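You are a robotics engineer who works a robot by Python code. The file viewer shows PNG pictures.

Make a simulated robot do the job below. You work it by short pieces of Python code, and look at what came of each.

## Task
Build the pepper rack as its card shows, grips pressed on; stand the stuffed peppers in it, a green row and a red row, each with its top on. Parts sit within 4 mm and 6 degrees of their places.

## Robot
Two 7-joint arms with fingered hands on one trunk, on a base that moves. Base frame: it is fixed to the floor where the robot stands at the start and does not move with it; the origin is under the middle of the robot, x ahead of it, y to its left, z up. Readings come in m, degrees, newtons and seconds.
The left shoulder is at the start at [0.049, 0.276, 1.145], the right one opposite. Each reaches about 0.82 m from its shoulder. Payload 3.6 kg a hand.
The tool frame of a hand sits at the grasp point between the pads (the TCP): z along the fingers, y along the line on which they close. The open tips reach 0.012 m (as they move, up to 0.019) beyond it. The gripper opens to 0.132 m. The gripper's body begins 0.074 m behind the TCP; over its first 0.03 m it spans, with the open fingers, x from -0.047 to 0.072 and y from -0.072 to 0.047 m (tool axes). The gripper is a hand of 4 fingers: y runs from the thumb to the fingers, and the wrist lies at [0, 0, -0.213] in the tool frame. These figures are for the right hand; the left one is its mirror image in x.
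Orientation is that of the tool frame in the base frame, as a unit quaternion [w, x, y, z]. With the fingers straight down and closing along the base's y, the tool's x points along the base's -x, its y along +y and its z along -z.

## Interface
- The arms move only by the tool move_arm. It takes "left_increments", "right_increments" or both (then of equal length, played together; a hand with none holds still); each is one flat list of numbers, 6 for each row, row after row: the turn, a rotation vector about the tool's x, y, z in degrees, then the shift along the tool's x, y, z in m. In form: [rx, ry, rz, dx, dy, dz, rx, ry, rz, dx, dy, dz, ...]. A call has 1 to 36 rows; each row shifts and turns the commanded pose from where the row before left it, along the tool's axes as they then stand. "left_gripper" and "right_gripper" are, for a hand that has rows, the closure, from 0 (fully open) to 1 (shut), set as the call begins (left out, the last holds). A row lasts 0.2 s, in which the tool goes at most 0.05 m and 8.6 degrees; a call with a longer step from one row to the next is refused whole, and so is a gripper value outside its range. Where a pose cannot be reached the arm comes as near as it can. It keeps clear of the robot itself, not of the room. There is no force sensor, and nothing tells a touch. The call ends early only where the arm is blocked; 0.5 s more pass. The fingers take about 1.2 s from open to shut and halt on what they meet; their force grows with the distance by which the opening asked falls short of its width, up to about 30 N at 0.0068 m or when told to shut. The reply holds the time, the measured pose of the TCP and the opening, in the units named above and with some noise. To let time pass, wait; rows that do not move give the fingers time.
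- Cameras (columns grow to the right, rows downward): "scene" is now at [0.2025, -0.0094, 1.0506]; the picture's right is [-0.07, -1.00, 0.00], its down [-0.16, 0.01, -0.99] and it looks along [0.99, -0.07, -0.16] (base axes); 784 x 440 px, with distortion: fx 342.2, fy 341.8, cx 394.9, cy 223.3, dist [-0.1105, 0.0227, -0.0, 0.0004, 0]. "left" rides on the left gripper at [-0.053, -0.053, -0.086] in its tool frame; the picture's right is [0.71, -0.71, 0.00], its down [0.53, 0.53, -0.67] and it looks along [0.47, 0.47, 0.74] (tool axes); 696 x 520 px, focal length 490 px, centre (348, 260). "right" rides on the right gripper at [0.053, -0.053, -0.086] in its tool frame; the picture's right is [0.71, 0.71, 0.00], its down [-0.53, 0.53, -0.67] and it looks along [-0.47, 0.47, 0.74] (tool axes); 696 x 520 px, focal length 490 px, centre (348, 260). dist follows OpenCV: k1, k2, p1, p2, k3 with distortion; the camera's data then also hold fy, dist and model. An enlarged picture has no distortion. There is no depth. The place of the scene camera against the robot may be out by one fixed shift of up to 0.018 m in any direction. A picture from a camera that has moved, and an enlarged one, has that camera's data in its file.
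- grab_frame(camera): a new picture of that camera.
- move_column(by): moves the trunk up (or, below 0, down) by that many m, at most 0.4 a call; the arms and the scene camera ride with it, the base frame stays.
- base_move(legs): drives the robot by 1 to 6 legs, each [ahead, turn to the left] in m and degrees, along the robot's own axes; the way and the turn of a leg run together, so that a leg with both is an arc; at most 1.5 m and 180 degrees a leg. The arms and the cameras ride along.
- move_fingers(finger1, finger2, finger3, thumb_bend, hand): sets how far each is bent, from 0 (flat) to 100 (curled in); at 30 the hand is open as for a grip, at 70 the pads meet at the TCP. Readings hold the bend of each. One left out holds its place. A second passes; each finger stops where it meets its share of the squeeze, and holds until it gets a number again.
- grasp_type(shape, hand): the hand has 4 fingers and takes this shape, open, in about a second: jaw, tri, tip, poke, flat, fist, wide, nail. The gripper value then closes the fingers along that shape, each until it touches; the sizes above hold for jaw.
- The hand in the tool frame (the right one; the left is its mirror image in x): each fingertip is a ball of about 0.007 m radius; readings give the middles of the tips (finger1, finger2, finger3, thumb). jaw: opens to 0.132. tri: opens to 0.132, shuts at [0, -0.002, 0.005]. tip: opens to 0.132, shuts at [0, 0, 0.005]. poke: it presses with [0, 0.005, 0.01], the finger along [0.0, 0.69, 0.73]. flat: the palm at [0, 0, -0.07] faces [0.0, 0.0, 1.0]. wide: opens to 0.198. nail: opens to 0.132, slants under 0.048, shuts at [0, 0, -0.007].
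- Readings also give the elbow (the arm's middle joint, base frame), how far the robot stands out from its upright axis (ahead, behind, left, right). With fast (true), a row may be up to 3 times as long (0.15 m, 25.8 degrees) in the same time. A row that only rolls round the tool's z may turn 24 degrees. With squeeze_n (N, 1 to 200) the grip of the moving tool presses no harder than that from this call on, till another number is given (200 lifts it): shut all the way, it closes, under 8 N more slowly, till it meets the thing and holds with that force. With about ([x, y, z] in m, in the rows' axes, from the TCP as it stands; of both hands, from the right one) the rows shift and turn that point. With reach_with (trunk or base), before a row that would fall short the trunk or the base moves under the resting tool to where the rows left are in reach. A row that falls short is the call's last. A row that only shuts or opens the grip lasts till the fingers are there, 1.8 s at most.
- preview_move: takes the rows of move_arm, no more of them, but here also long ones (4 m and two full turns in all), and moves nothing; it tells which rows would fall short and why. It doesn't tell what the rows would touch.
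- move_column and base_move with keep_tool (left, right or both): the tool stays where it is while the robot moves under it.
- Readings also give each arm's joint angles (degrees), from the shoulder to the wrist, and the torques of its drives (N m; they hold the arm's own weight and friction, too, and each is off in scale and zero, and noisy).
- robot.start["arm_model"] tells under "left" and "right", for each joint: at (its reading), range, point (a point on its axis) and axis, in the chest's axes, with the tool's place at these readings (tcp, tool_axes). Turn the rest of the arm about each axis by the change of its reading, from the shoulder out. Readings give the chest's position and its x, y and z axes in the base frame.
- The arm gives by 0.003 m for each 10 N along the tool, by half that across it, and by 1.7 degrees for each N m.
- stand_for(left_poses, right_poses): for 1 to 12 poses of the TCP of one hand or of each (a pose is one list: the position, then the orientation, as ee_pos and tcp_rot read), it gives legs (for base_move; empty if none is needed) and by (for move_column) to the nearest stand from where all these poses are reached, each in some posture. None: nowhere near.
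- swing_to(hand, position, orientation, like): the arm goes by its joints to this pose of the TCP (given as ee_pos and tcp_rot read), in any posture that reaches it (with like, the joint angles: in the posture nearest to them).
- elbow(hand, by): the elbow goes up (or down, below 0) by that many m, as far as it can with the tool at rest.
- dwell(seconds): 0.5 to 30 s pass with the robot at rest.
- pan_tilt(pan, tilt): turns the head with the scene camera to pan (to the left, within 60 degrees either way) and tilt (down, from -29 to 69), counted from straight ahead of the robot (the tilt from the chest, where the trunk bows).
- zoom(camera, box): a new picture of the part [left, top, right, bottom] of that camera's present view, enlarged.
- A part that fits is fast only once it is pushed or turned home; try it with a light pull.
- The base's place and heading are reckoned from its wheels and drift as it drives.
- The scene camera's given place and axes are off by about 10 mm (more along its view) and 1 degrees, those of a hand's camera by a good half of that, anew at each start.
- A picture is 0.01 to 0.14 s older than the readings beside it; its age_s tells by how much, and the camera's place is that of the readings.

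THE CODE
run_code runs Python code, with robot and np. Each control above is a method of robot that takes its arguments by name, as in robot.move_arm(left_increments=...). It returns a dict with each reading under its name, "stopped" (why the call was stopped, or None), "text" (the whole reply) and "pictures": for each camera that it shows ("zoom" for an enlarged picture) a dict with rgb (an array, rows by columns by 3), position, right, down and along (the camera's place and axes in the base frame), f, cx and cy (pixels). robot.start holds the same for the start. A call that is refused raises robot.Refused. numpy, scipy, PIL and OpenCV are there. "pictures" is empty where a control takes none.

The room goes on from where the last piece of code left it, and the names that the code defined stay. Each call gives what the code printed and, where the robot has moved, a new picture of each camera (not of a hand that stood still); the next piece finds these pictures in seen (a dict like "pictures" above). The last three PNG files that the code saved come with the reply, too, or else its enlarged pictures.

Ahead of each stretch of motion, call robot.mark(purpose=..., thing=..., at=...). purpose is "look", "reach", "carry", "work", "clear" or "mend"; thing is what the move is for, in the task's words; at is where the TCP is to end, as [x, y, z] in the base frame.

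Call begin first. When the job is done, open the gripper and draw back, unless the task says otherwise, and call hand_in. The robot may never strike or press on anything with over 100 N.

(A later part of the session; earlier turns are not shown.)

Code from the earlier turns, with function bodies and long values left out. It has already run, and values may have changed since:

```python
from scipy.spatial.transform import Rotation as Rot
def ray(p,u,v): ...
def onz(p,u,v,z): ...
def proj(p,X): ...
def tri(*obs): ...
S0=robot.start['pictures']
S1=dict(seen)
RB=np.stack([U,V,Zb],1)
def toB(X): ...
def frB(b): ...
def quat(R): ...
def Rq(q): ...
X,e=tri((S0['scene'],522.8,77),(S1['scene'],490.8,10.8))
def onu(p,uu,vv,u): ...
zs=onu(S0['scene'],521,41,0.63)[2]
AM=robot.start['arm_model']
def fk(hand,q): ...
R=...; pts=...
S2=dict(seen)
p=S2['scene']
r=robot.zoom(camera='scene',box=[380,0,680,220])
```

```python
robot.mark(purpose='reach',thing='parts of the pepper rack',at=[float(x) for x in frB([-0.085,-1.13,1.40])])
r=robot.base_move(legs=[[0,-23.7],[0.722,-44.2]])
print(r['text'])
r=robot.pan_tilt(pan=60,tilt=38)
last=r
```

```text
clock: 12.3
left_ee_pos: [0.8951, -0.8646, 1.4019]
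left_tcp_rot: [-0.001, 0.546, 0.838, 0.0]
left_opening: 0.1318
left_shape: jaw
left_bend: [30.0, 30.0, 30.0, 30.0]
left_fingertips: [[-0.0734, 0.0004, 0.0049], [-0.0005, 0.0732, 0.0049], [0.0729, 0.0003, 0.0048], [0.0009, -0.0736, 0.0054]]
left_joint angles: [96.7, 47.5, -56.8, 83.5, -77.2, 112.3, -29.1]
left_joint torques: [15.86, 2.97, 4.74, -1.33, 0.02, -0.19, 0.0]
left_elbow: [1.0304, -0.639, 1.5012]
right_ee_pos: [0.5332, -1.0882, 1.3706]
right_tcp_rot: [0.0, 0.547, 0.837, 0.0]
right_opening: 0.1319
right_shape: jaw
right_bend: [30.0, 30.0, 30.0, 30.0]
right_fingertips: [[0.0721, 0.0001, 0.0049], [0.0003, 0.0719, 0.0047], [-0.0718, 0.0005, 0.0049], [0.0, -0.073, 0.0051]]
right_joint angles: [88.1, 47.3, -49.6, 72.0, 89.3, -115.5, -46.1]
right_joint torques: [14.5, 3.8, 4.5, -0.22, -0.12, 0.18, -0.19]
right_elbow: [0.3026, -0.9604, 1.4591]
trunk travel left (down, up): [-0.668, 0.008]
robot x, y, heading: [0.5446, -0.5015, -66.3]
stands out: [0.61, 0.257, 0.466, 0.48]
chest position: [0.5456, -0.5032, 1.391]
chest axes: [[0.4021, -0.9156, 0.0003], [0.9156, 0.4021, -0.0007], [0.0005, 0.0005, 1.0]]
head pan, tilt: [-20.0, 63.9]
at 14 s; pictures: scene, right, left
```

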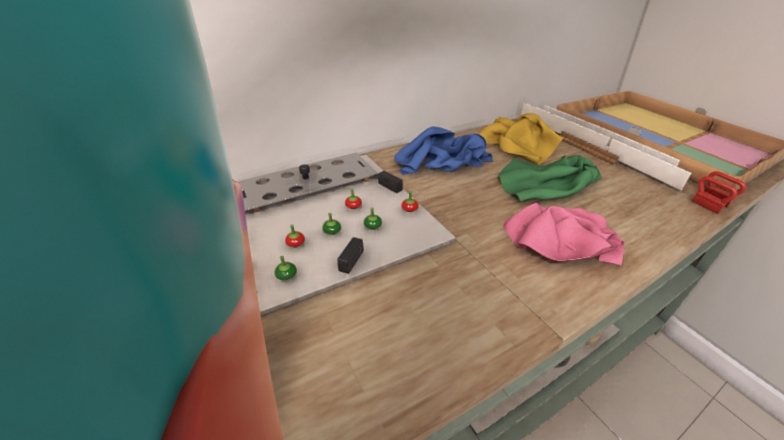

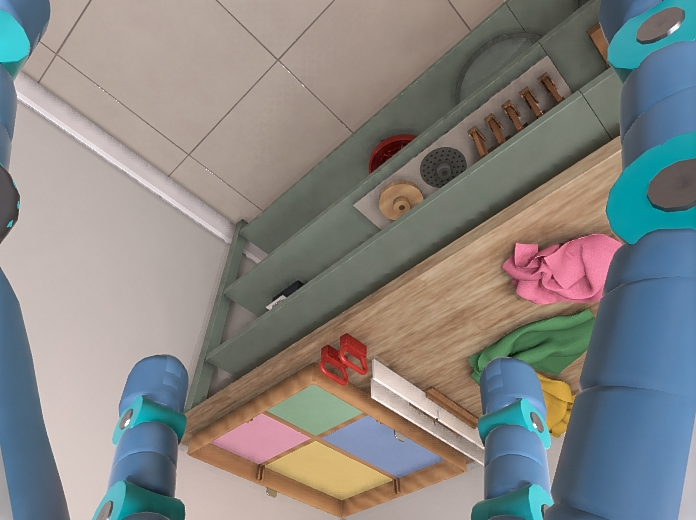

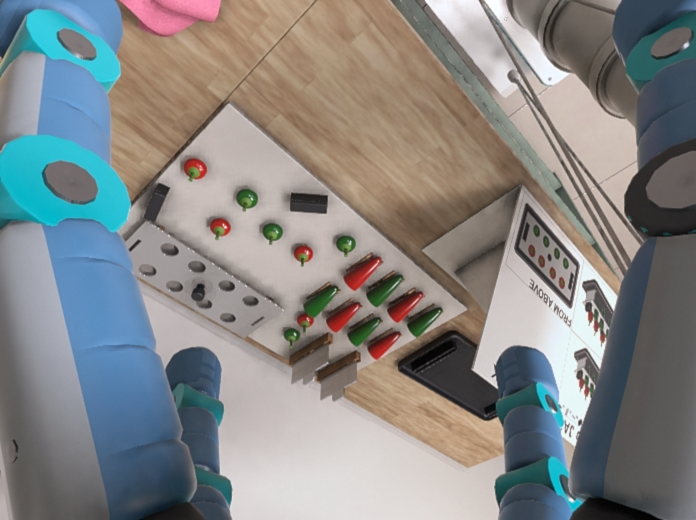

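```python
S3=dict(seen)
r=robot.zoom(camera='left',box=[280,235,480,385]);Z3a=r['pictures']['zoom']
r=robot.zoom(camera='left',box=[110,140,370,340]);Z3b=r['pictures']['zoom']
r=robot.zoom(camera='scene',box=[230,140,470,300]);Z3c=r['pictures']['zoom']
print(last['text'])
```

```text
clock: 14.3
left_ee_pos: [0.8951, -0.8674, 1.4013]
left_tcp_rot: [-0.001, 0.546, 0.838, 0.0]
left_opening: 0.1318
left_shape: jaw
left_bend: [30.0, 30.0, 30.0, 30.0]
left_fingertips: [[-0.0734, 0.0004, 0.0049], [-0.0005, 0.0732, 0.0049], [0.0729, 0.0003, 0.0048], [0.0009, -0.0736, 0.0054]]
left_joint angles: [96.7, 47.4, -56.8, 83.3, -77.2, 112.3, -29.2]
left_joint torques: [15.38, 3.28, 5.08, -1.28, 0.08, -0.11, 0.03]
left_elbow: [1.0304, -0.639, 1.5012]
right_ee_pos: [0.5331, -1.0885, 1.3705]
right_tcp_rot: [-0.001, 0.547, 0.837, 0.001]
right_opening: 0.1319
right_shape: jaw
right_bend: [30.0, 30.0, 30.0, 30.0]
right_fingertips: [[0.0721, 0.0001, 0.0049], [0.0003, 0.0719, 0.0047], [-0.0718, 0.0005, 0.0049], [0.0, -0.073, 0.0051]]
right_joint angles: [88.2, 47.2, -49.6, 71.8, 89.2, -115.5, -46.2]
right_joint torques: [14.61, 3.67, 4.82, 0.01, -0.03, 0.13, -0.17]
right_elbow: [0.3026, -0.9604, 1.4591]
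trunk travel left (down, up): [-0.668, 0.008]
robot x, y, heading: [0.5446, -0.5015, -66.3]
stands out: [0.611, 0.254, 0.464, 0.481]
chest position: [0.5461, -0.5048, 1.3914]
chest axes: [[0.4022, -0.9155, -0.0007], [0.9155, 0.4022, -0.0001], [0.0003, -0.0006, 1.0]]
head pan, tilt: [60.1, 37.9]
at 14 s; pictures: 029_zoom.png, 030_zoom.png, 031_zoom.png
```

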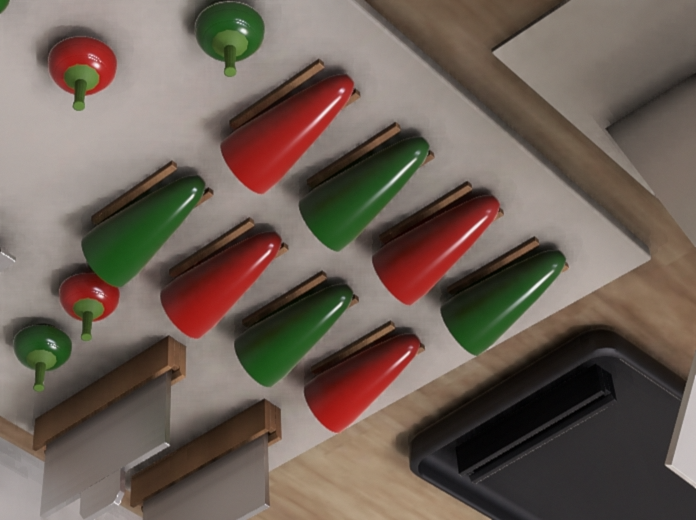

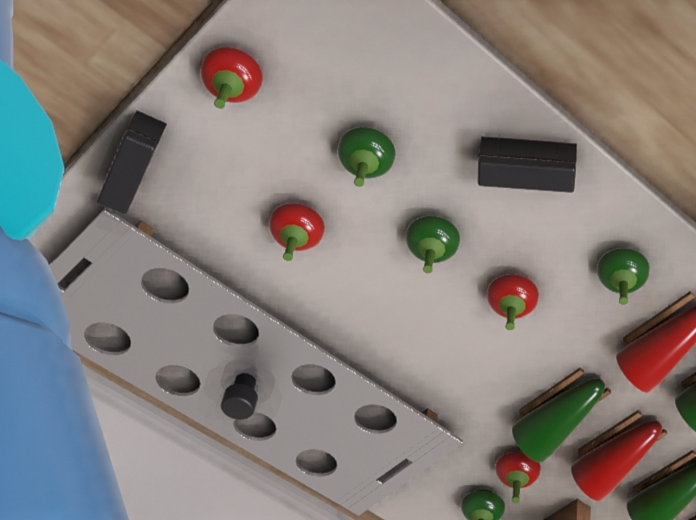

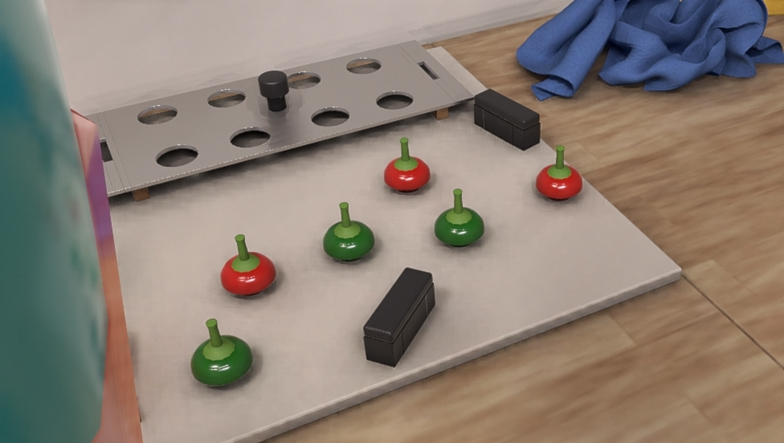

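```python
L=S3['left']
print('robot',toB([0.5446,-0.5015,0]), -66.3-22.4)
pairs={'board FR':((681,269),None,(227,101)),
'knob top':((273,77),(238,406),None),
'red A stem':((560,147),(221,103),None),
'green A stem':((458,191),(360,181),None),
'red B stem':((404,140),(288,256),None),
'green B stem':((344,204),(428,268),None),
'red C stem':((240,237),(510,326),None),
'green C stem':((211,321),(623,300),None),
'hole1':((395,100),(165,284),None),'hole2':((330,117),(236,329),None),'hole3':((250,138),(313,379),None),'hole4':((177,156),(375,418),None),
'hole5':((363,66),(107,338),None),'hole6':((303,80),(178,380),None),'hole7':((226,98),(255,426),None),'hole8':((157,114),(316,462),None),
'slotR':((428,70),(75,274),None)}
for k,(a,b,c) in pairs.items():
    o2=(Z3b,*b) if b else (L,*c)
    X,e=tri((Z3c,*a),o2); print(k,toB(X),np.round(e,4))
zb=0.878
for k,uv in {'board FR':(227,101),'board FL':(468,310),'bench BL':(466,467),'card BR':(523,185),'card base R':(422,250),'bench edge1':(400,0),'bench edge2':(500,138)}.items():
    print(k,toB(onz(L,*uv,zb if 'board' in k else 0.87)))
print('card TR',toB(onz(L,471,368,1.139)))
for k,(t,w) in {'p1 red':((352,82),(238,168)),'p2 green':((428,142),(318,226)),'p3 red':((498,201),(390,282)),'p4 green':((563,256),(458,332)),'p5 green':((203,180),(100,262)),'p6 red':((280,236),(178,314)),'p7 green':((350,289),(252,364)),'p8 red':((419,338),(322,410))}.items():
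    print(k,toB(onz(Z3a,*t,0.895)),toB(onz(Z3a,*w,0.897)))
for k,uv in {'redD':(89,295),'greenD':(42,345)}.items(): print(k,toB(onz(Z3a,*uv,0.892)))
for k,uv in {'slot front':(607,392),'slot back':(468,473)}.items(): print(k,toB(onz(Z3a,*uv,0.895)))
r=robot.zoom(camera='left',box=[270,315,390,410]);Z3d=r['pictures']['zoom']
r=robot.zoom(camera='left',box=[385,320,525,430]);Z3e=r['pictures']['zoom']
```

```text
robot [-0.2106 -0.6806  0.    ] -88.69999999999999
board FR [ 0.2257 -1.1157  0.8818] [0.0036 0.0036]
knob top [ 0.5161 -0.9471  0.9226] [0.005 0.005]
red A stem [ 0.33   -1.0873  0.9229] [0.0037 0.0037]
green A stem [ 0.318  -1.0057  0.9221] [0.0038 0.0038]
red B stem [ 0.3915 -1.0001  0.9206] [0.004 0.004]
green B stem [ 0.34   -0.9384  0.921 ] [0.0043 0.0043]
red C stem [ 0.3401 -0.8733  0.9196] [0.0043 0.0043]
green C stem [ 0.2766 -0.8406  0.9189] [0.0046 0.0046]
hole1 [ 0.4842 -1.03    0.8966] [0.0043 0.0043]
hole2 [ 0.4856 -0.9774  0.8954] [0.0045 0.0045]
hole3 [ 0.4872 -0.9159  0.8944] [0.0044 0.0044]
hole4 [ 0.4876 -0.8635  0.8945] [0.0049 0.0049]
hole5 [ 0.5525 -1.0295  0.8946] [0.0044 0.0044]
hole6 [ 0.5508 -0.9774  0.896 ] [0.0044 0.0044]
hole7 [ 0.5524 -0.9155  0.8952] [0.0048 0.0048]
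hole8 [ 0.5535 -0.8632  0.8946] [0.0054 0.0054]
slotR [ 0.5163 -1.0725  0.8971] [0.0041 0.0041]
board FR [ 0.2238 -1.1167  0.878 ]
board FL [ 0.2273 -0.5668  0.878 ]
bench BL [ 0.5986 -0.0302  0.87  ]
card BR [ 0.0146 -0.7326  0.87  ]
card base R [ 0.2021 -0.7348  0.87  ]
bench edge1 [-0.0131 -1.0523  0.87  ]
bench edge2 [-0.0021 -0.8228  0.87  ]
card TR [ 0.1526 -0.7529  1.139 ]
p1 red [ 0.2501 -0.7849  0.895 ] [ 0.3262 -0.7821  0.897 ]
p2 green [ 0.2491 -0.7302  0.895 ] [ 0.3254 -0.7245  0.897 ]
p3 red [ 0.2498 -0.6745  0.895 ] [ 0.3266 -0.6671  0.897 ]
p4 green [ 0.2505 -0.6192  0.895 ] [ 0.3262 -0.6111  0.897 ]
p5 green [ 0.3458 -0.7865  0.895 ] [ 0.4246 -0.7818  0.897 ]
p6 red [ 0.3457 -0.7307  0.895 ] [ 0.4245 -0.7251  0.897 ]
p7 green [ 0.3467 -0.6755  0.895 ] [ 0.4248 -0.6676  0.897 ]
p8 red [ 0.346  -0.6196  0.895 ] [ 0.4243 -0.6106  0.897 ]
redD [ 0.4519 -0.7644  0.892 ]
greenD [ 0.5007 -0.7539  0.892 ]
slot front [ 0.2999 -0.5109  0.895 ]
slot back [ 0.4039 -0.5042  0.895 ]
at 14 s; pictures: 032_zoom.png, 033_zoom.png
```

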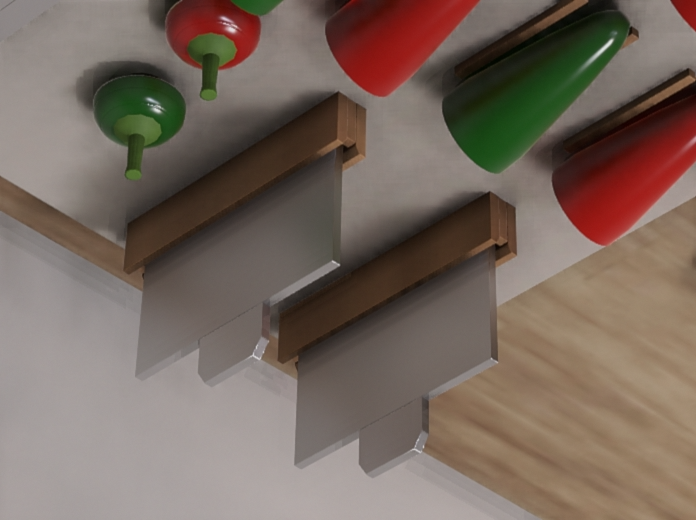

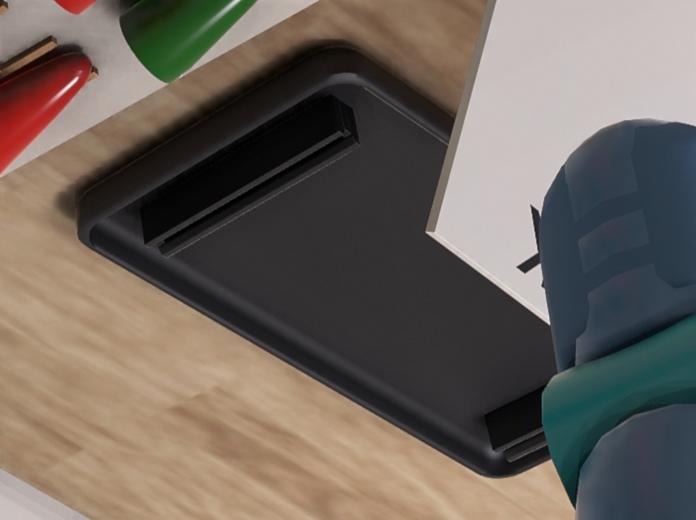

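```python
r=robot.zoom(camera='left',box=[400,0,640,260]);Z3f=r['pictures']['zoom']
for nm,uv,z in [('base rear-left corner',(505,97),0.095),('base edge',(430,6),0.095)]:
    print(nm,toB(onz(L,*uv,z)))
print({k:v for k,v in L.items() if k!='rgb'})
```

```text
base rear-left corner [ 0.0097 -0.4462  0.095 ]
base edge [ 0.0198 -0.7948  0.095 ]
{'position': array([ 0.8683, -0.9358,  1.4861]), 'right': array([-0.9321,  0.3622, -0.0001]), 'down': array([0.269 , 0.6923, 0.6697]), 'along': array([ 0.2426,  0.6242, -0.7427]), 'f': 490.4, 'cx': 348.0, 'cy': 260.0, 'age_s': 0.025}
at 14 s; pictures: 034_zoom.png
```

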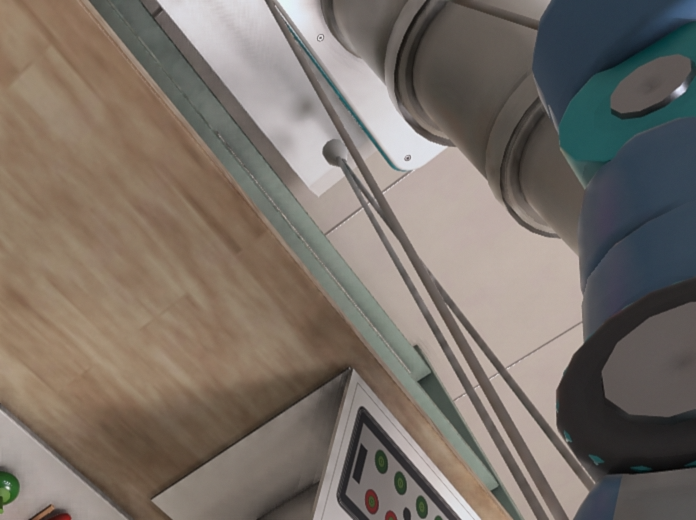

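```python
from scipy.optimize import least_squares
from scipy.interpolate import CubicSpline, PchipInterpolator
from scipy.spatial.transform import Slerp, RotationSpline
ST={'r':last}
def upd(r):
    ST['r']=r; return r
def poseB(r=None):
    r=r or ST['r']; return toB(r['left_ee_pos']), RB.T@Rq(r['left_tcp_rot'])
# hand down, tool x = +v, tool y = +u
R0=np.array([[0,1,0],[1,0,0],[0,0,-1.]])
def Rz(a): return Rot.from_euler('z',a,degrees=True).as_matrix()
def Rv(a): return Rot.from_euler('y',a,degrees=True).as_matrix()
def Ru(a): return Rot.from_euler('x',a,degrees=True).as_matrix()
def rows_from(poses,p0,R0_):
    rows=[];p,R=p0,R0_
    for q,Q in poses:
        rv=Rot.from_matrix(R.T@Q).as_rotvec(degrees=True); d=R.T@(q-p)
        rows+=list(map(float,rv))+list(map(float,d)); p,R=q,Q
    return rows
def path(wps,p0,Rs,step=0.04,astep=7.0,nmin=2,ease=True):
    P=[np.array(p0,float)]+[np.array(w[0],float) for w in wps]; Q=[Rs]
    for w in wps: Q.append(w[1] if len(w)>1 and w[1] is not None else Q[-1])
    seg=[max(np.linalg.norm(P[i+1]-P[i])/step,np.degrees(Rot.from_matrix(Q[i].T@Q[i+1]).magnitude())/astep,1e-3) for i in range(len(P)-1)]
    s=np.r_[0,np.cumsum(seg)]
    f=PchipInterpolator(s,np.array(P)) if len(P)>2 else (lambda t: P[0]+(P[1]-P[0])*t/s[-1])
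    sl=Slerp(s,Rot.from_matrix(np.array(Q)))
    n=max(nmin,int(np.ceil(s[-1]))+(1 if ease else 0))
    while True:
        w=np.ones(n)
        if ease and n>=3: w[0]=w[-1]=0.5
        t=np.minimum(np.cumsum(w)/w.sum()*s[-1],s[-1])
        poses=[(np.array(f(x)),sl(x).as_matrix()) for x in t]
        rw=np.array(rows_from(poses,P[0],Q[0])).reshape(-1,6)
        if np.linalg.norm(rw[:,3:],axis=1).max()<=0.0495 and np.linalg.norm(rw[:,:3],axis=1).max()<=8.5: return poses
        n+=1
def show(r=None):
    r=r or ST['r']; p,R=poseB(r)
    print('t',r['clock'],'stopped',r['stopped'],'| tcp',p,'rot dev',Rot.from_matrix(R@R0.T).as_rotvec(degrees=True).round(2),'open',r['left_opening'],r['left_shape'])
    print('  q',r['left_joint angles'],'elbow',toB(r['left_elbow']),'chest',toB(r['chest position']),'bend',r['left_bend'])
    print('  tips',np.array(r['left_fingertips']).tolist(),'tau',r['left_joint torques'])
CMD={}
def go(wps,step=0.04,astep=7.0,nmin=2,ease=True,preview=False,fromcmd=False,pad=0,**kw):
    p0,Rs=(CMD['p'],CMD['R']) if fromcmd else poseB()
    poses=path(wps,p0,Rs,step,astep,nmin,ease); rows=rows_from(poses,p0,Rs)+[0.]*6*pad
    if preview:
        r=robot.preview_move(left_increments=rows); print(len(poses),r['text']); return r
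    r=robot.move_arm(left_increments=rows,**kw); upd(r); CMD['p'],CMD['R']=poses[-1]
    show(r); p,R=poseB(r); print('  err',(p-CMD['p']).round(4),Rot.from_matrix(R@CMD['R'].T).as_rotvec(degrees=True).round(2))
    extra=[l for l in r['text'].split('\n') if not any(l.startswith(k) for k in ('clock','left_','right_','trunk travel','robot x','stands out','chest','head pan'))]
    if extra: print('  TEXT',extra)
    return r
def mark(purpose,thing,b): robot.mark(purpose=purpose,thing=thing,at=[float(x) for x in frB(b)])
show()
r=go([((0.25,-0.85,1.22),R0),((0.53,-0.62,1.0),R0)],preview=True)
print(r.keys())
def chestB(r=None,z=None):
    r=r or ST['r']; c=toB(r['chest position']); A=RB.T@np.array(r['chest axes']).T
    if z is not None: c[2]=z
    return c,A
lo=np.array(AM['left']['range'])[:,0];hi=np.array(AM['left']['range'])[:,1]
def fkB(q,z=None):
    c,A=chestB(z=z); p,R,pts,ax=fk('left',q); return c+A@p,A@R,c+pts@A.T
def ik(p,R,q0,z=None,w=0.0003,ez=None):
    q0=np.clip(np.array(q0,float),lo+.5,hi-.5)
    def res(q):
        a,B,pts=fkB(q,z); e=[(a-p)*10,Rot.from_matrix(B@R.T).as_rotvec()*2,(q-q0)*w]
        if ez is not None: e.append([(pts[3][2]-ez)*0.5])
        return np.concatenate(e)
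    s=least_squares(res,q0,bounds=(lo,hi)); a,B,pts=fkB(s.x,z)
    return s.x,np.linalg.norm(a-p),pts
q=np.array(ST['r']['left_joint angles'])
p0,Rs=poseB(); p0[2]-=0.07
for i,(pp,RR) in enumerate(path([((0.25,-0.85,1.22),R0),((0.53,-0.62,1.0),R0),((0.36,-0.25,1.0),R0),((0.36,-0.5,1.0),R0),((0.43,-1.09,0.9),R0)],p0,Rs,step=0.05)):
    q,e,pts=ik(pp,RR,q,z=1.32)
    if i%3==0: print(pp,q.round(0),round(e,4),pts[1],pts[3])
```

```text
t 14.3 stopped None | tcp [-0.026  -1.1524  1.4013] rot dev [0.1  0.06 1.43] open 0.1318 jaw
  q [96.7, 47.4, -56.8, 83.3, -77.2, 112.3, -29.2] elbow [ 0.1861 -0.9928  1.5012] chest [-0.2105 -0.6842  1.3914] bend [30.0, 30.0, 30.0, 30.0]
  tips [[-0.0734, 0.0004, 0.0049], [-0.0005, 0.0732, 0.0049], [0.0729, 0.0003, 0.0048], [0.0009, -0.0736, 0.0054]] tau [15.38, 3.28, 5.08, -1.28, 0.08, -0.11, 0.03]
23 left hand would fall short: row 11, 12, 23 (row 11: joint 2, 4 at its end (1 is at the shoulder); short by 0.02 m and 0.0 degrees; another posture of the arm reaches the last pose; with reach_with the robot looks for a place from which the rows are in reach)
left fingertips at the last pose, as now bent (base frame): [[1.235, -0.229, 0.997], [1.275, -0.133, 0.997], [1.18, -0.094, 0.997], [1.14, -0.189, 0.997]]
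dict_keys(['stopped', 'text', 'left hand would fall short', 'left fingertips at the last pose, as now bent (base frame)', 'pictures'])
[-0.0145 -1.1382  1.3288] [ 95.  50. -56.  88. -76. 112. -28.] 0.0 [ 0.0664 -0.7166  1.3425] [ 0.203  -0.9857  1.4268]
[ 0.0549 -1.0555  1.3087] [ 87.  69. -50. 112. -68. 109. -23.] 0.0 [ 0.0672 -0.7166  1.3397] [ 0.2897 -0.9239  1.4153]
[ 0.1245 -0.9773  1.2815] [ 77.  91. -45. 129. -62. 102. -29.] 0.0 [ 0.0683 -0.7161  1.3363] [ 0.3532 -0.8164  1.4196]
[ 0.1944 -0.9041  1.2487] [ 70. 122. -52. 140. -59.  87. -52.] 0.0 [ 0.0689 -0.7155  1.3342] [ 0.3508 -0.6606  1.4595]
[ 0.2653 -0.8366  1.2113] [ 71. 145. -72. 143. -64.  78. -78.] 0.0 [ 0.0689 -0.7155  1.3344] [ 0.2982 -0.5532  1.4731]
[ 0.3533 -0.779   1.1492] [  57.  147.  -90.  131.  -70.   62. -101.] 0.0117 [ 0.0701 -0.7134  1.3303] [ 0.285  -0.5592  1.4982]
[ 0.4446 -0.7263  1.0748] [  43.  140. -106.  114.  -57.   38. -131.] 0.0 [ 0.0711 -0.7102  1.3266] [ 0.3029 -0.5985  1.5055]
[ 0.5118 -0.6698  1.0163] [  59.  131. -132.   93.  -42.   35. -154.] 0.0 [ 0.0699 -0.7137  1.3308] [ 0.3385 -0.6082  1.4529]
[ 0.5278 -0.5992  1.    ] [  65.  130. -147.   86.  -30.   33. -172.] 0.0056 [ 0.0694 -0.7147  1.3325] [ 0.3395 -0.5993  1.4417]
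[ 0.4867 -0.4848  1.    ] [  67.  147. -147.   91.  -50.   37. -168.] 0.0339 [ 0.0693 -0.715   1.333 ] [ 0.2882 -0.5279  1.4566]
[ 0.4216 -0.3568  1.    ] [  46.  147. -147.  103.  -47.   27. -172.] 0.0967 [ 0.0709 -0.711   1.3274] [ 0.2729 -0.5537  1.508 ]
[ 0.3695 -0.2658  1.    ] [  36.  147. -147.  109.  -52.   24. -169.] 0.1545 [ 0.0715 -0.7084  1.3252] [ 0.2667 -0.5727  1.5293]
[ 0.36   -0.2671  1.    ] [  35.  147. -147.  110.  -52.   23. -169.] 0.1543 [ 0.0716 -0.7081  1.325 ] [ 0.2662 -0.5749  1.5314]
[ 0.36  -0.384  1.   ] [ -18.   97. -135.   99.  -93.  -62. -101.] 0.0 [ 0.072  -0.6903  1.3223] [ 0.3802 -0.6396  1.3473]
[ 0.36   -0.5129  0.9999] [  -5.  119. -122.  119. -100.  -33.  -99.] 0.0 [ 0.0724 -0.6946  1.3215] [ 0.3566 -0.676   1.452 ]
[ 0.3634 -0.6189  0.9951] [   1.  128. -105.  127.  -99.  -12.  -92.] 0.0 [ 0.0724 -0.6967  1.3214] [ 0.3365 -0.6816  1.4893]
[ 0.3718 -0.7245  0.9832] [  2. 126. -84. 126. -86.   6. -92.] 0.0 [ 0.0724 -0.697   1.3214] [ 0.3414 -0.6914  1.4821]
[ 0.3844 -0.8296  0.9651] [  9. 116. -71. 116. -84.  26. -86.] 0.0 [ 0.0724 -0.6997  1.3217] [ 0.3643 -0.6987  1.4356]
[ 0.4006 -0.9342  0.942 ] [ 20. 100. -64.  99. -84.  44. -87.] 0.0 [ 0.0722 -0.7032  1.3226] [ 0.3823 -0.7297  1.3591]
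[ 0.4196 -1.0382  0.9148] [ 32.  81. -63.  72. -85.  58. -95.] 0.0 [ 0.0718 -0.7072  1.3244] [ 0.3686 -0.7974  1.2801]
at 14 s; pictures: scene
```

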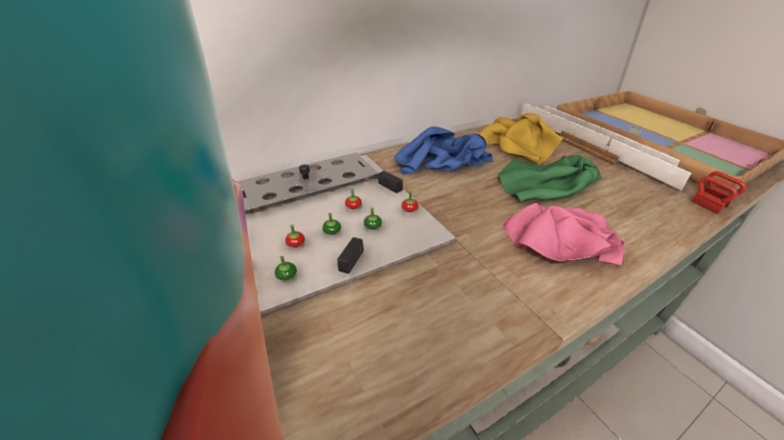

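```python
mL=AM['left']; PT=np.array(mL['point']); AX=np.array(mL['axis']); AX/=np.linalg.norm(AX,axis=1)[:,None]; AT=np.array(mL['at']); TCP0=np.array(mL['tcp']); TA0=np.array(mL['tool_axes']).T
Ks=[np.array([[0,-a[2],a[1]],[a[2],0,-a[0]],[-a[1],a[0],0]]) for a in AX]; K2=[k@k for k in Ks]
CH={'c':chestB()[0],'A':chestB()[1]}
def fkf(q,z):
    R=CH['A'].copy(); t=CH['c'].copy(); t[2]=z; P=np.zeros((7,3));Aa=np.zeros((7,3)); d=np.radians(q-AT)
    for i in range(7):
        P[i]=R@PT[i]+t; Aa[i]=R@AX[i]
        Ri=np.eye(3)+np.sin(d[i])*Ks[i]+(1-np.cos(d[i]))*K2[i]
        R=R@Ri; t=P[i]-R@PT[i]
    p=R@TCP0+t
    J=np.vstack([np.cross(Aa,p-P).T,Aa.T*0.3])
    return p,R@TA0,P,J
def rlog(M):
    w=np.array([M[2,1]-M[1,2],M[0,2]-M[2,0],M[1,0]-M[0,1]])/2; s=np.linalg.norm(w); c=(np.trace(M)-1)/2
    return w if s<1e-9 else w/s*np.arctan2(s,c)
def ikf(p,R,q,z,it=40,lim=True):
    q=np.array(q,float)
    for k in range(it):
        a,B,P,J=fkf(q,z); e=np.r_[p-a,0.3*rlog(R@B.T)]
        n=np.linalg.norm(e)
        if n<1e-4: break
        dq=np.degrees(J.T@np.linalg.solve(J@J.T+np.eye(6)*(1e-5+0.02*n*n),e))
        if lim:
            bad=((q<=lo)&(dq<0))|((q>=hi)&(dq>0))
            if bad.any():
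                J=J*(~bad); dq=np.degrees(J.T@np.linalg.solve(J@J.T+np.eye(6)*(1e-5+0.02*n*n),e))
        m=np.abs(dq).max()
        q=q+dq*min(1,25/m)
        if lim: q=np.clip(q,lo,hi)
    return q,n,P
# clearance of arm capsules to the card (plane patch), wall and shelf
CA=np.array([[0.014,-0.745,0.876],[0.158,-0.745,1.14]])
def dcard(X):
    X=np.atleast_2d(X); a,b=CA[0,[0,2]],CA[1,[0,2]]; w=X[:,[0,2]]; t=np.clip((w-a)@(b-a)/((b-a)@(b-a)),0,1)
    d2=np.linalg.norm(w-(a+t[:,None]*(b-a)),axis=1); dv=np.maximum(0,np.maximum(-0.755-X[:,1],X[:,1]+0.325))
    return np.hypot(d2,dv)
def clear(P,p):
    s=np.linspace(0,1,10)[:,None]
    X=np.vstack([P[1]+s*(P[3]-P[1]),P[3]+s*(P[5]-P[3]),P[5]+s*0.6*(p-P[5])])
    shelf=np.hypot(np.maximum(0,0.37-X[:,0]),np.maximum(0,1.53-X[:,2]))
    return dcard(X).min()-0.055,(0.605-X[:,0]).min()-0.05,shelf.min()-0.055
rng=np.random.default_rng(0)
def sols(p,R,z,n=60):
    out=[]
    for k in range(n):
        q,e,P=ikf(np.array(p,float),R,lo+(hi-lo)*rng.random(7),z)
        if e<2e-4: out.append((q,P))
    return out
def report(nm,p,R,z,n=80,k=8):
    s=sols(p,R,z,n); s=[(q,P,clear(P,np.array(p)),np.minimum(q-lo,hi-q)[[0,1,2,4,5]].min()) for q,P in s]
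    s=[x for x in s if min(x[2])>0.0]
    s.sort(key=lambda x:x[0][0]); print(nm,p,z,len(s))
    for x in [s[i] for i in np.unique(np.linspace(0,len(s)-1,k).astype(int))] if s else []:
        print('   ',x[0].round(0),'elb',x[1][3].round(2),'clr',np.round(x[2],2),'mar',round(x[3]))
for z in (1.32,):
    report('plate',(0.53,-0.62,0.99),R0,z)
    report('farslot',(0.355,-0.25,0.98),R0,z)
    report('nearslot',(0.355,-0.51,0.98),R0,z)
    report('knob',(0.517,-0.947,0.92),R0,z)
    report('pepper',(0.32,-0.67,0.9),R0,z)
    report('view',(0.3,-0.85,1.15),R0,z)
```

```text
plate (0.53, -0.62, 0.99) 1.32 59
    [-65. 118. -46.  85.  42.  36. 144.] elb [ 0.37 -0.71  1.42] clr [0.16 0.03 0.05] mar 1
    [ -53.   46.   56.   85. -111.   89. -145.] elb [ 0.28 -0.48  1.22] clr [0.07 0.02 0.26] mar 13
    [ -35.   37.   71.   86.   47. -107.   24.] elb [ 0.26 -0.53  1.14] clr [0.02 0.03 0.27] mar 8
    [   9.  116. -110.   86.   18.   32.  157.] elb [ 0.36 -0.68  1.43] clr [0.15 0.03 0.04] mar 31
    [  45.  119. -139.   84.    1.   31.  168.] elb [ 0.36 -0.66  1.43] clr [0.15 0.03 0.04] mar 8
    [  97.  147. -147.   81.  -71.   52. -150.] elb [ 0.31 -0.53  1.37] clr [0.16 0.02 0.11] mar 0
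    [104. 101. 143.  81.  42.  37. 140.] elb [ 0.37 -0.73  1.42] clr [0.17 0.03 0.06] mar 4
    [ 169.  106.   87.   79. -156.  -33.  -26.] elb [ 0.37 -0.69  1.43] clr [0.18 0.03 0.04] mar 1
farslot (0.355, -0.25, 0.98) 1.32 30
    [ -66.   12.   84.   67. -116.   89.  156.] elb [ 0.1  -0.39  1.21] clr [0.01 0.2  0.28] mar 0
    [ -66.   12.   84.   67. -117.   90.  156.] elb [ 0.1  -0.39  1.21] clr [0.01 0.2  0.28] mar 0
    [ -65.   76.  -85.   67. -108.  -60.  -90.] elb [ 0.33 -0.5   1.33] clr [0.14 0.2  0.15] mar 1
    [ -55.   75. -103.   67.   81.   66.   88.] elb [ 0.34 -0.52  1.31] clr [0.13 0.2  0.17] mar 11
    [ -37.   69. -139.   66.  101.   80.   88.] elb [ 0.33 -0.53  1.25] clr [0.1  0.2  0.23] mar 8
    [ -37.   68. -141.   66.  -78.  -81.  -91.] elb [ 0.33 -0.53  1.24] clr [0.1  0.2  0.23] mar 6
    [ -36.   68. -141.   66.  103.   81.   89.] elb [ 0.33 -0.53  1.24] clr [0.1  0.2  0.23] mar 6
    [ -35.   66. -146.   66.  -74.  -84.  -91.] elb [ 0.33 -0.54  1.23] clr [0.09 0.2  0.24] mar 1
nearslot (0.355, -0.51, 0.98) 1.32 39
    [-66.  10.  63. 118.  63. -92.  28.] elb [ 0.09 -0.4   1.19] clr [0.   0.2  0.28] mar 0
    [ -56.  114.  -73.  118.  -89.  -38. -104.] elb [ 0.37 -0.69  1.42] clr [0.14 0.19 0.05] mar 10
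    [  -1.  115. -126.  117.   86.   33.   76.] elb [ 0.36 -0.67  1.43] clr [0.14 0.19 0.04] mar 21
    [  20.  117. -146.  116.   82.   30.   77.] elb [ 0.36 -0.66  1.44] clr [0.14 0.2  0.04] mar 1
    [  21.  117. -147.  116.  -98.  -30. -103.] elb [ 0.36 -0.66  1.44] clr [0.14 0.2  0.04] mar 0
    [  79.  104.  147.  113.  -90.  -42. -104.] elb [ 0.37 -0.7   1.41] clr [0.14 0.18 0.07] mar 0
    [ 144.  107.   88.  111.  -91.  -36. -104.] elb [ 0.37 -0.68  1.43] clr [0.14 0.19 0.05] mar 26
    [ 170.  107.   63.  111.  -90.  -35. -104.] elb [ 0.37 -0.68  1.43] clr [0.14 0.19 0.05] mar 0
knob (0.517, -0.947, 0.92) 1.32 54
    [  -1.   64.    6.   62. -116.   82. -120.] elb [ 0.35 -0.71  1.19] clr [0.07 0.04 0.26] mar 33
    [   9.   84.  -40.   63.  -80.   59. -116.] elb [ 0.38 -0.74  1.28] clr [0.11 0.04 0.2 ] mar 56
    [  28.   89.  -75.   64.  -63.   49. -120.] elb [ 0.38 -0.76  1.31] clr [0.12 0.04 0.17] mar 58
    [  37.   29.   89.   64.  145.   96. -172.] elb [ 0.23 -0.89  1.13] clr [0.04 0.04 0.31] mar 19
    [ 50.  31. 108.  64. -56. -86.  -1.] elb [ 0.23 -0.93  1.17] clr [0.07 0.04 0.3 ] mar 29
    [  60.   87. -125.   63.  -35.   39. -133.] elb [ 0.37 -0.81  1.34] clr [0.14 0.04 0.13] mar 22
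    [  67.   85. -138.   63.  -24.   37. -139.] elb [ 0.36 -0.83  1.35] clr [0.14 0.04 0.13] mar 9
    [ 71.  47. 147.  63. -99. -58.  -8.] elb [ 0.27 -0.95  1.28] clr [0.13 0.04 0.21] mar 0
pepper (0.32, -0.67, 0.9) 1.32 30
    [ -65.   37.   26.  124. -127.   70. -107.] elb [ 0.22 -0.42  1.23] clr [0.05 0.23 0.28] mar 1
    [ -31.  109.  -62.  126.  -10.  -17. -172.] elb [ 0.38 -0.68  1.4 ] clr [0.11 0.18 0.08] mar 35
    [  18.  109. -113.  126.  164.   17.   12.] elb [ 0.38 -0.69  1.4 ] clr [0.11 0.18 0.08] mar 0
    [  39.   10.  135.  125.  -35. -102.  -52.] elb [ 0.13 -0.89  1.07] clr [0.03 0.24 0.31] mar 12
    [ 48.  21. 144. 125. -43. -92. -65.] elb [ 0.18 -0.92  1.12] clr [0.05 0.23 0.31] mar 3
    [  49.  108. -146.  124.  -21.  -18. -164.] elb [ 0.38 -0.7   1.4 ] clr [0.11 0.18 0.08] mar 1
    [ 50.  24. 147. 124. 135.  89. 112.] elb [ 0.19 -0.93  1.14] clr [0.05 0.24 0.31] mar 0
    [ 170.  112.   96.  118.  -14.  -16. -170.] elb [ 0.37 -0.69  1.4 ] clr [0.11 0.18 0.08] mar 0
view (0.3, -0.85, 1.15) 1.32 60
    [-66.  80.  65. 134.  96. -90. 108.] elb [ 0.36 -0.57  1.36] clr [0.14 0.19 0.11] mar 0
    [-39.  70.  53. 135. -88. 109. -71.] elb [ 0.36 -0.58  1.27] clr [0.11 0.19 0.13] mar 6
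    [ -33.   67.   51.  135.   90. -115.  109.] elb [ 0.36 -0.59  1.24] clr [0.1  0.2  0.13] mar 0
    [ 31. 144. -63. 138. -62.  48. -89.] elb [ 0.28 -0.63  1.55] clr [0.14 0.25 0.04] mar 3
    [ 73.  10.  89. 138.  91. 115. 135.] elb [ 0.09 -1.01  1.24] clr [0.14 0.26 0.13] mar 0
    [  82.   11.   96.  138.  -92. -104.  -45.] elb [ 0.08 -1.03  1.29] clr [0.14 0.26 0.13] mar 11
    [ 117.  144. -117.  138.  -88.   94.  -76.] elb [ 0.34 -0.56  1.34] clr [0.14 0.22 0.13] mar 3
    [170.  60. 131. 135. 154. -20.  56.] elb [ 0.22 -0.75  1.62] clr [0.14 0.26 0.06] mar 0
at 14 s; pictures: none, as the robot has not moved
```

```python
mark('reach','first end plate of the rack',(0.53,-0.62,1.0))
r=upd(robot.move_column(by=-0.12)); show()
r=go([((0.26,-1.0,1.12),R0),((0.42,-0.82,1.08),R0),((0.53,-0.62,1.03),R0)],preview=True)
r=go([((0.26,-1.0,1.12),R0)])
SA=dict(r['pictures']); RA=r; print(SA.keys())
```

```text
t 16.2 stopped None | tcp [-0.0262 -1.1481  1.2823] rot dev [0.1  0.06 1.43] open 0.1318 jaw
  q [96.3, 47.2, -55.4, 83.8, -77.8, 113.2, -28.6] elbow [ 0.1872 -0.995   1.3778] chest [-0.212  -0.6829  1.2713] bend [30.0, 30.0, 30.0, 30.0]
  tips [[-0.0734, 0.0004, 0.0049], [-0.0005, 0.0732, 0.0049], [0.0729, 0.0003, 0.0048], [0.0009, -0.0736, 0.0054]] tau [15.02, 3.76, 4.73, -0.78, 0.01, -0.22, -0.01]
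22 every row is in reach
left fingertips at the last pose, as now bent (base frame): [[1.237, -0.232, 1.026], [1.277, -0.137, 1.026], [1.181, -0.097, 1.026], [1.141, -0.193, 1.026]]
t 19.7 stopped None | tcp [ 0.2609 -1.0033  1.1192] rot dev [-0.1  -0.06 -0.23] open 0.1318 jaw
  q [65.2, 107.7, -66.6, 120.5, -75.6, 79.9, -62.9] elbow [ 0.3677 -0.7336  1.3768] chest [-0.212  -0.6829  1.2715] bend [30.0, 30.0, 30.0, 30.0]
  tips [[-0.0734, 0.0004, 0.0049], [-0.0005, 0.0732, 0.0049], [0.0729, 0.0003, 0.0048], [0.0009, -0.0736, 0.0054]] tau [7.34, 5.76, 5.12, -1.3, 0.16, -0.07, 0.07]
  err [ 0.0009 -0.0033 -0.0008] [-0.1  -0.06 -0.23]
  TEXT ["left joints allow a turn about the tool's z of: [110.0, -230.0]"]
dict_keys([])
at 20 s; pictures: scene, right, left
```

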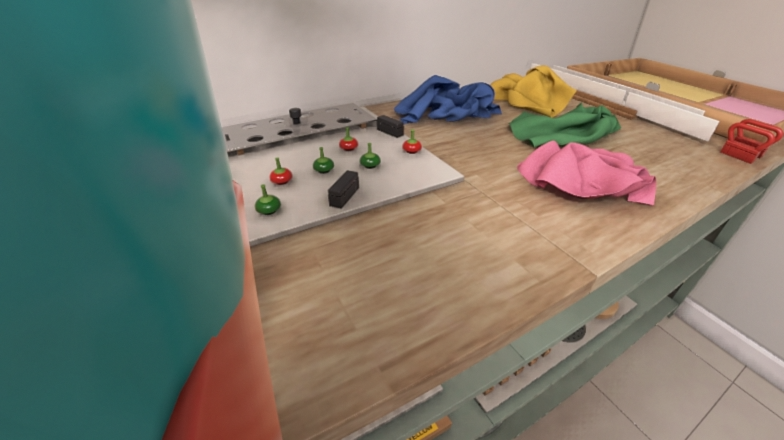

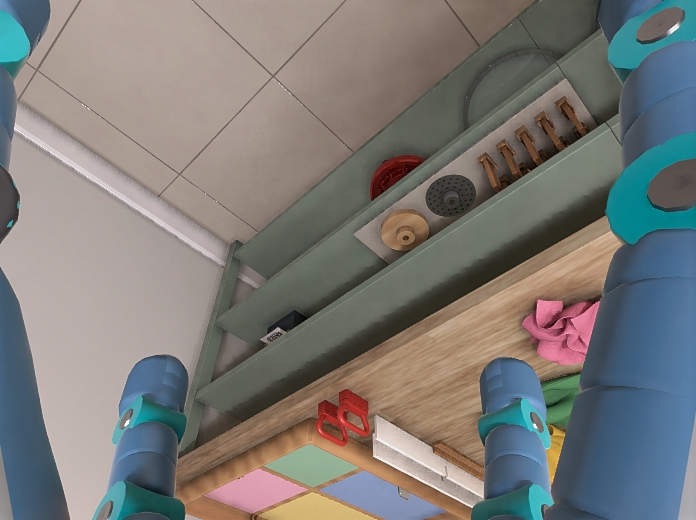

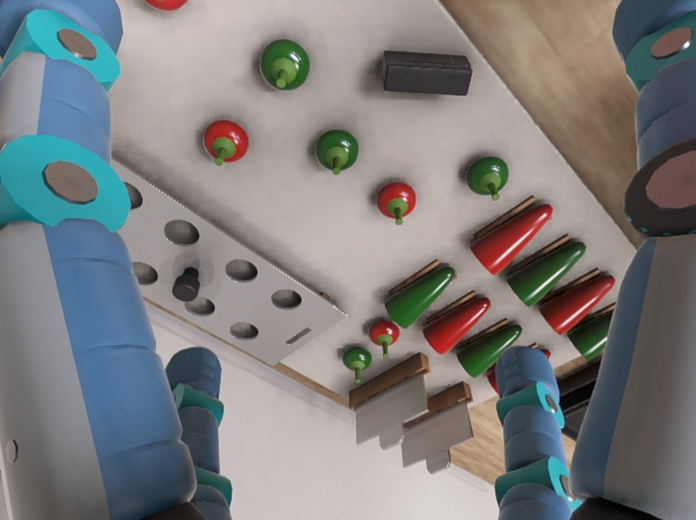

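```python
import time, pickle
VIEWS={}
def snap(name,tiles=((110,0,460,262),(300,0,650,262),(110,200,460,462),(300,200,650,462)),n=3):
    rs=[robot.grab_frame(camera='left') for i in range(n)]
    zs=[robot.zoom(camera='left',box=list(b)) for b in tiles]
    allr=rs+zs
    P=[x['pictures'].get('zoom',x['pictures'].get('left')) for x in allr]
    pos=np.array([p['position'] for p in P]); 
    V_={'full':P[n-1],'tiles':P[n:],'pics':P,'r':rs[-1]}
    VIEWS[name]=V_
    print(name,'cam pos sd',pos.std(0), 'keys' ,len(rs[-1].keys()),len(zs[-1].keys()) if zs else '')
    return V_
v=snap('A')
print(v['r'].keys()); print([ (p['f'],p['cx'],p['cy'],p['rgb'].shape) for p in v['tiles']])
print(np.array([np.r_[p['position'],p['along'],p['right']] for p in v['pics']]))
```

```text
A cam pos sd [0. 0. 0.] keys 4 4
dict_keys(['stopped', 'text', 'taken', 'pictures'])
[(973.2, 473.0, 516.0, (520, 696, 3)), (973.2, 95.9, 516.0, (520, 696, 3)), (973.2, 473.0, 119.1, (520, 696, 3)), (973.2, 95.9, 119.1, (520, 696, 3))]
[[ 1.0741 -0.6888  1.2051  0.2596  0.6141 -0.7452 -0.9213  0.3889 -0.0004]
 [ 1.0741 -0.6888  1.2051  0.2596  0.6141 -0.7452 -0.9213  0.3889 -0.0004]
 [ 1.0741 -0.6888  1.2051  0.2596  0.6141 -0.7452 -0.9213  0.3889 -0.0004]
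 [ 1.0741 -0.6888  1.2051  0.2596  0.6141 -0.7452 -0.9213  0.3889 -0.0004]
 [ 1.0741 -0.6888  1.2051  0.2596  0.6141 -0.7452 -0.9213  0.3889 -0.0004]
 [ 1.0741 -0.6888  1.2051  0.2596  0.6141 -0.7452 -0.9213  0.3889 -0.0004]
 [ 1.0741 -0.6888  1.2051  0.2596  0.6141 -0.7452 -0.9213  0.3889 -0.0004]]
at 20 s; pictures: 045_zoom.png, 046_zoom.png, 047_zoom.png
```

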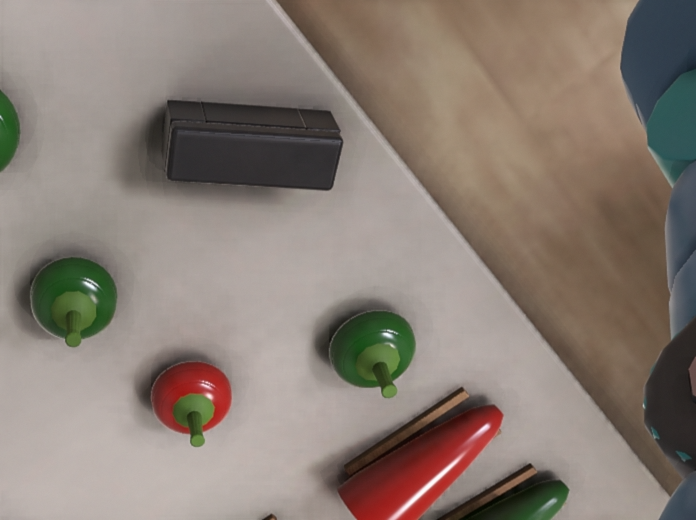

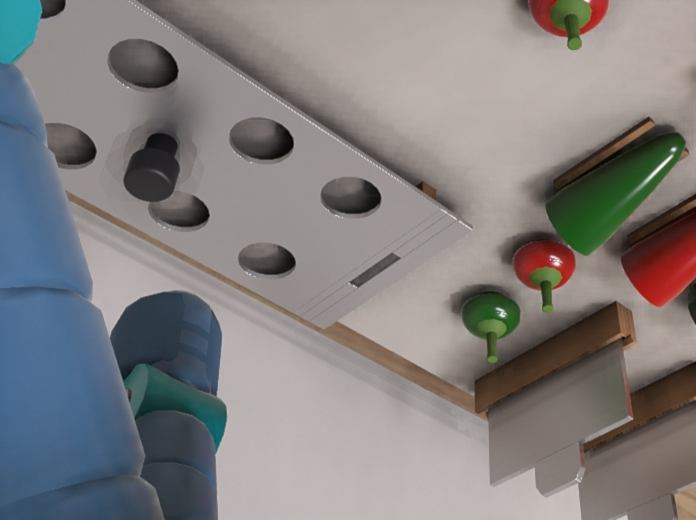

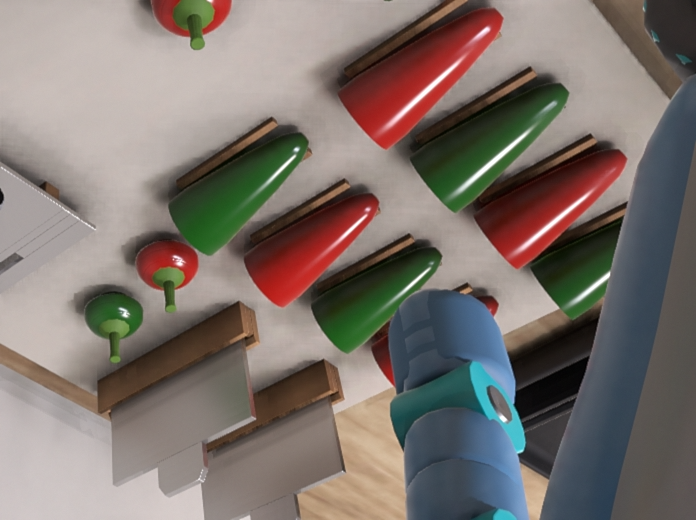

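```python
CMD['p'],CMD['R']=poseB()
r=go([((0.42,-0.80,1.08),R0),((0.53,-0.62,1.0),R0),((0.53,-0.62,1.05),R0),((0.355,-0.25,1.02),R0)],preview=True)
r=go([((0.40,-0.76,1.075),R0)],fromcmd=True)
RBv=r
v=snap('B')
```

```text
36 left hand would fall short: row 32, 33, 34, 35, 36 (row 32: joint 1, 7 at its end (1 is at the shoulder); short by 0.007 m and 0.0 degrees; another posture of the arm reaches the last pose; with reach_with the robot looks for a place from which the rows are in reach)
left fingertips at the last pose, as now bent (base frame): [[0.929, 0.046, 1.018], [0.969, 0.141, 1.018], [0.873, 0.181, 1.018], [0.834, 0.086, 1.018]]
t 23.7 stopped None | tcp [ 0.3986 -0.7583  1.0762] rot dev [ 0.06 -0.1   0.28] open 0.1318 jaw
  q [-54.9, 55.3, 65.1, 122.8, -96.4, 106.9, -102.3] elbow [ 0.3088 -0.4941  1.2126] chest [-0.2099 -0.6834  1.2724] bend [30.0, 30.0, 30.0, 30.0]
  tips [[-0.0734, 0.0004, 0.0049], [-0.0005, 0.0732, 0.0049], [0.0729, 0.0003, 0.0048], [0.0009, -0.0736, 0.0054]] tau [-2.84, 7.01, 4.74, 0.7, 0.06, -0.08, 0.1]
  err [-0.0014  0.0017  0.0012] [ 0.06 -0.1   0.28]
  TEXT ["left joints allow a turn about the tool's z of: [70.0, -270.0]"]
B cam pos sd [0. 0. 0.] keys 4 4
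at 24 s; pictures: scene, left, 054_zoom.png, 055_zoom.png, 056_zoom.png
```

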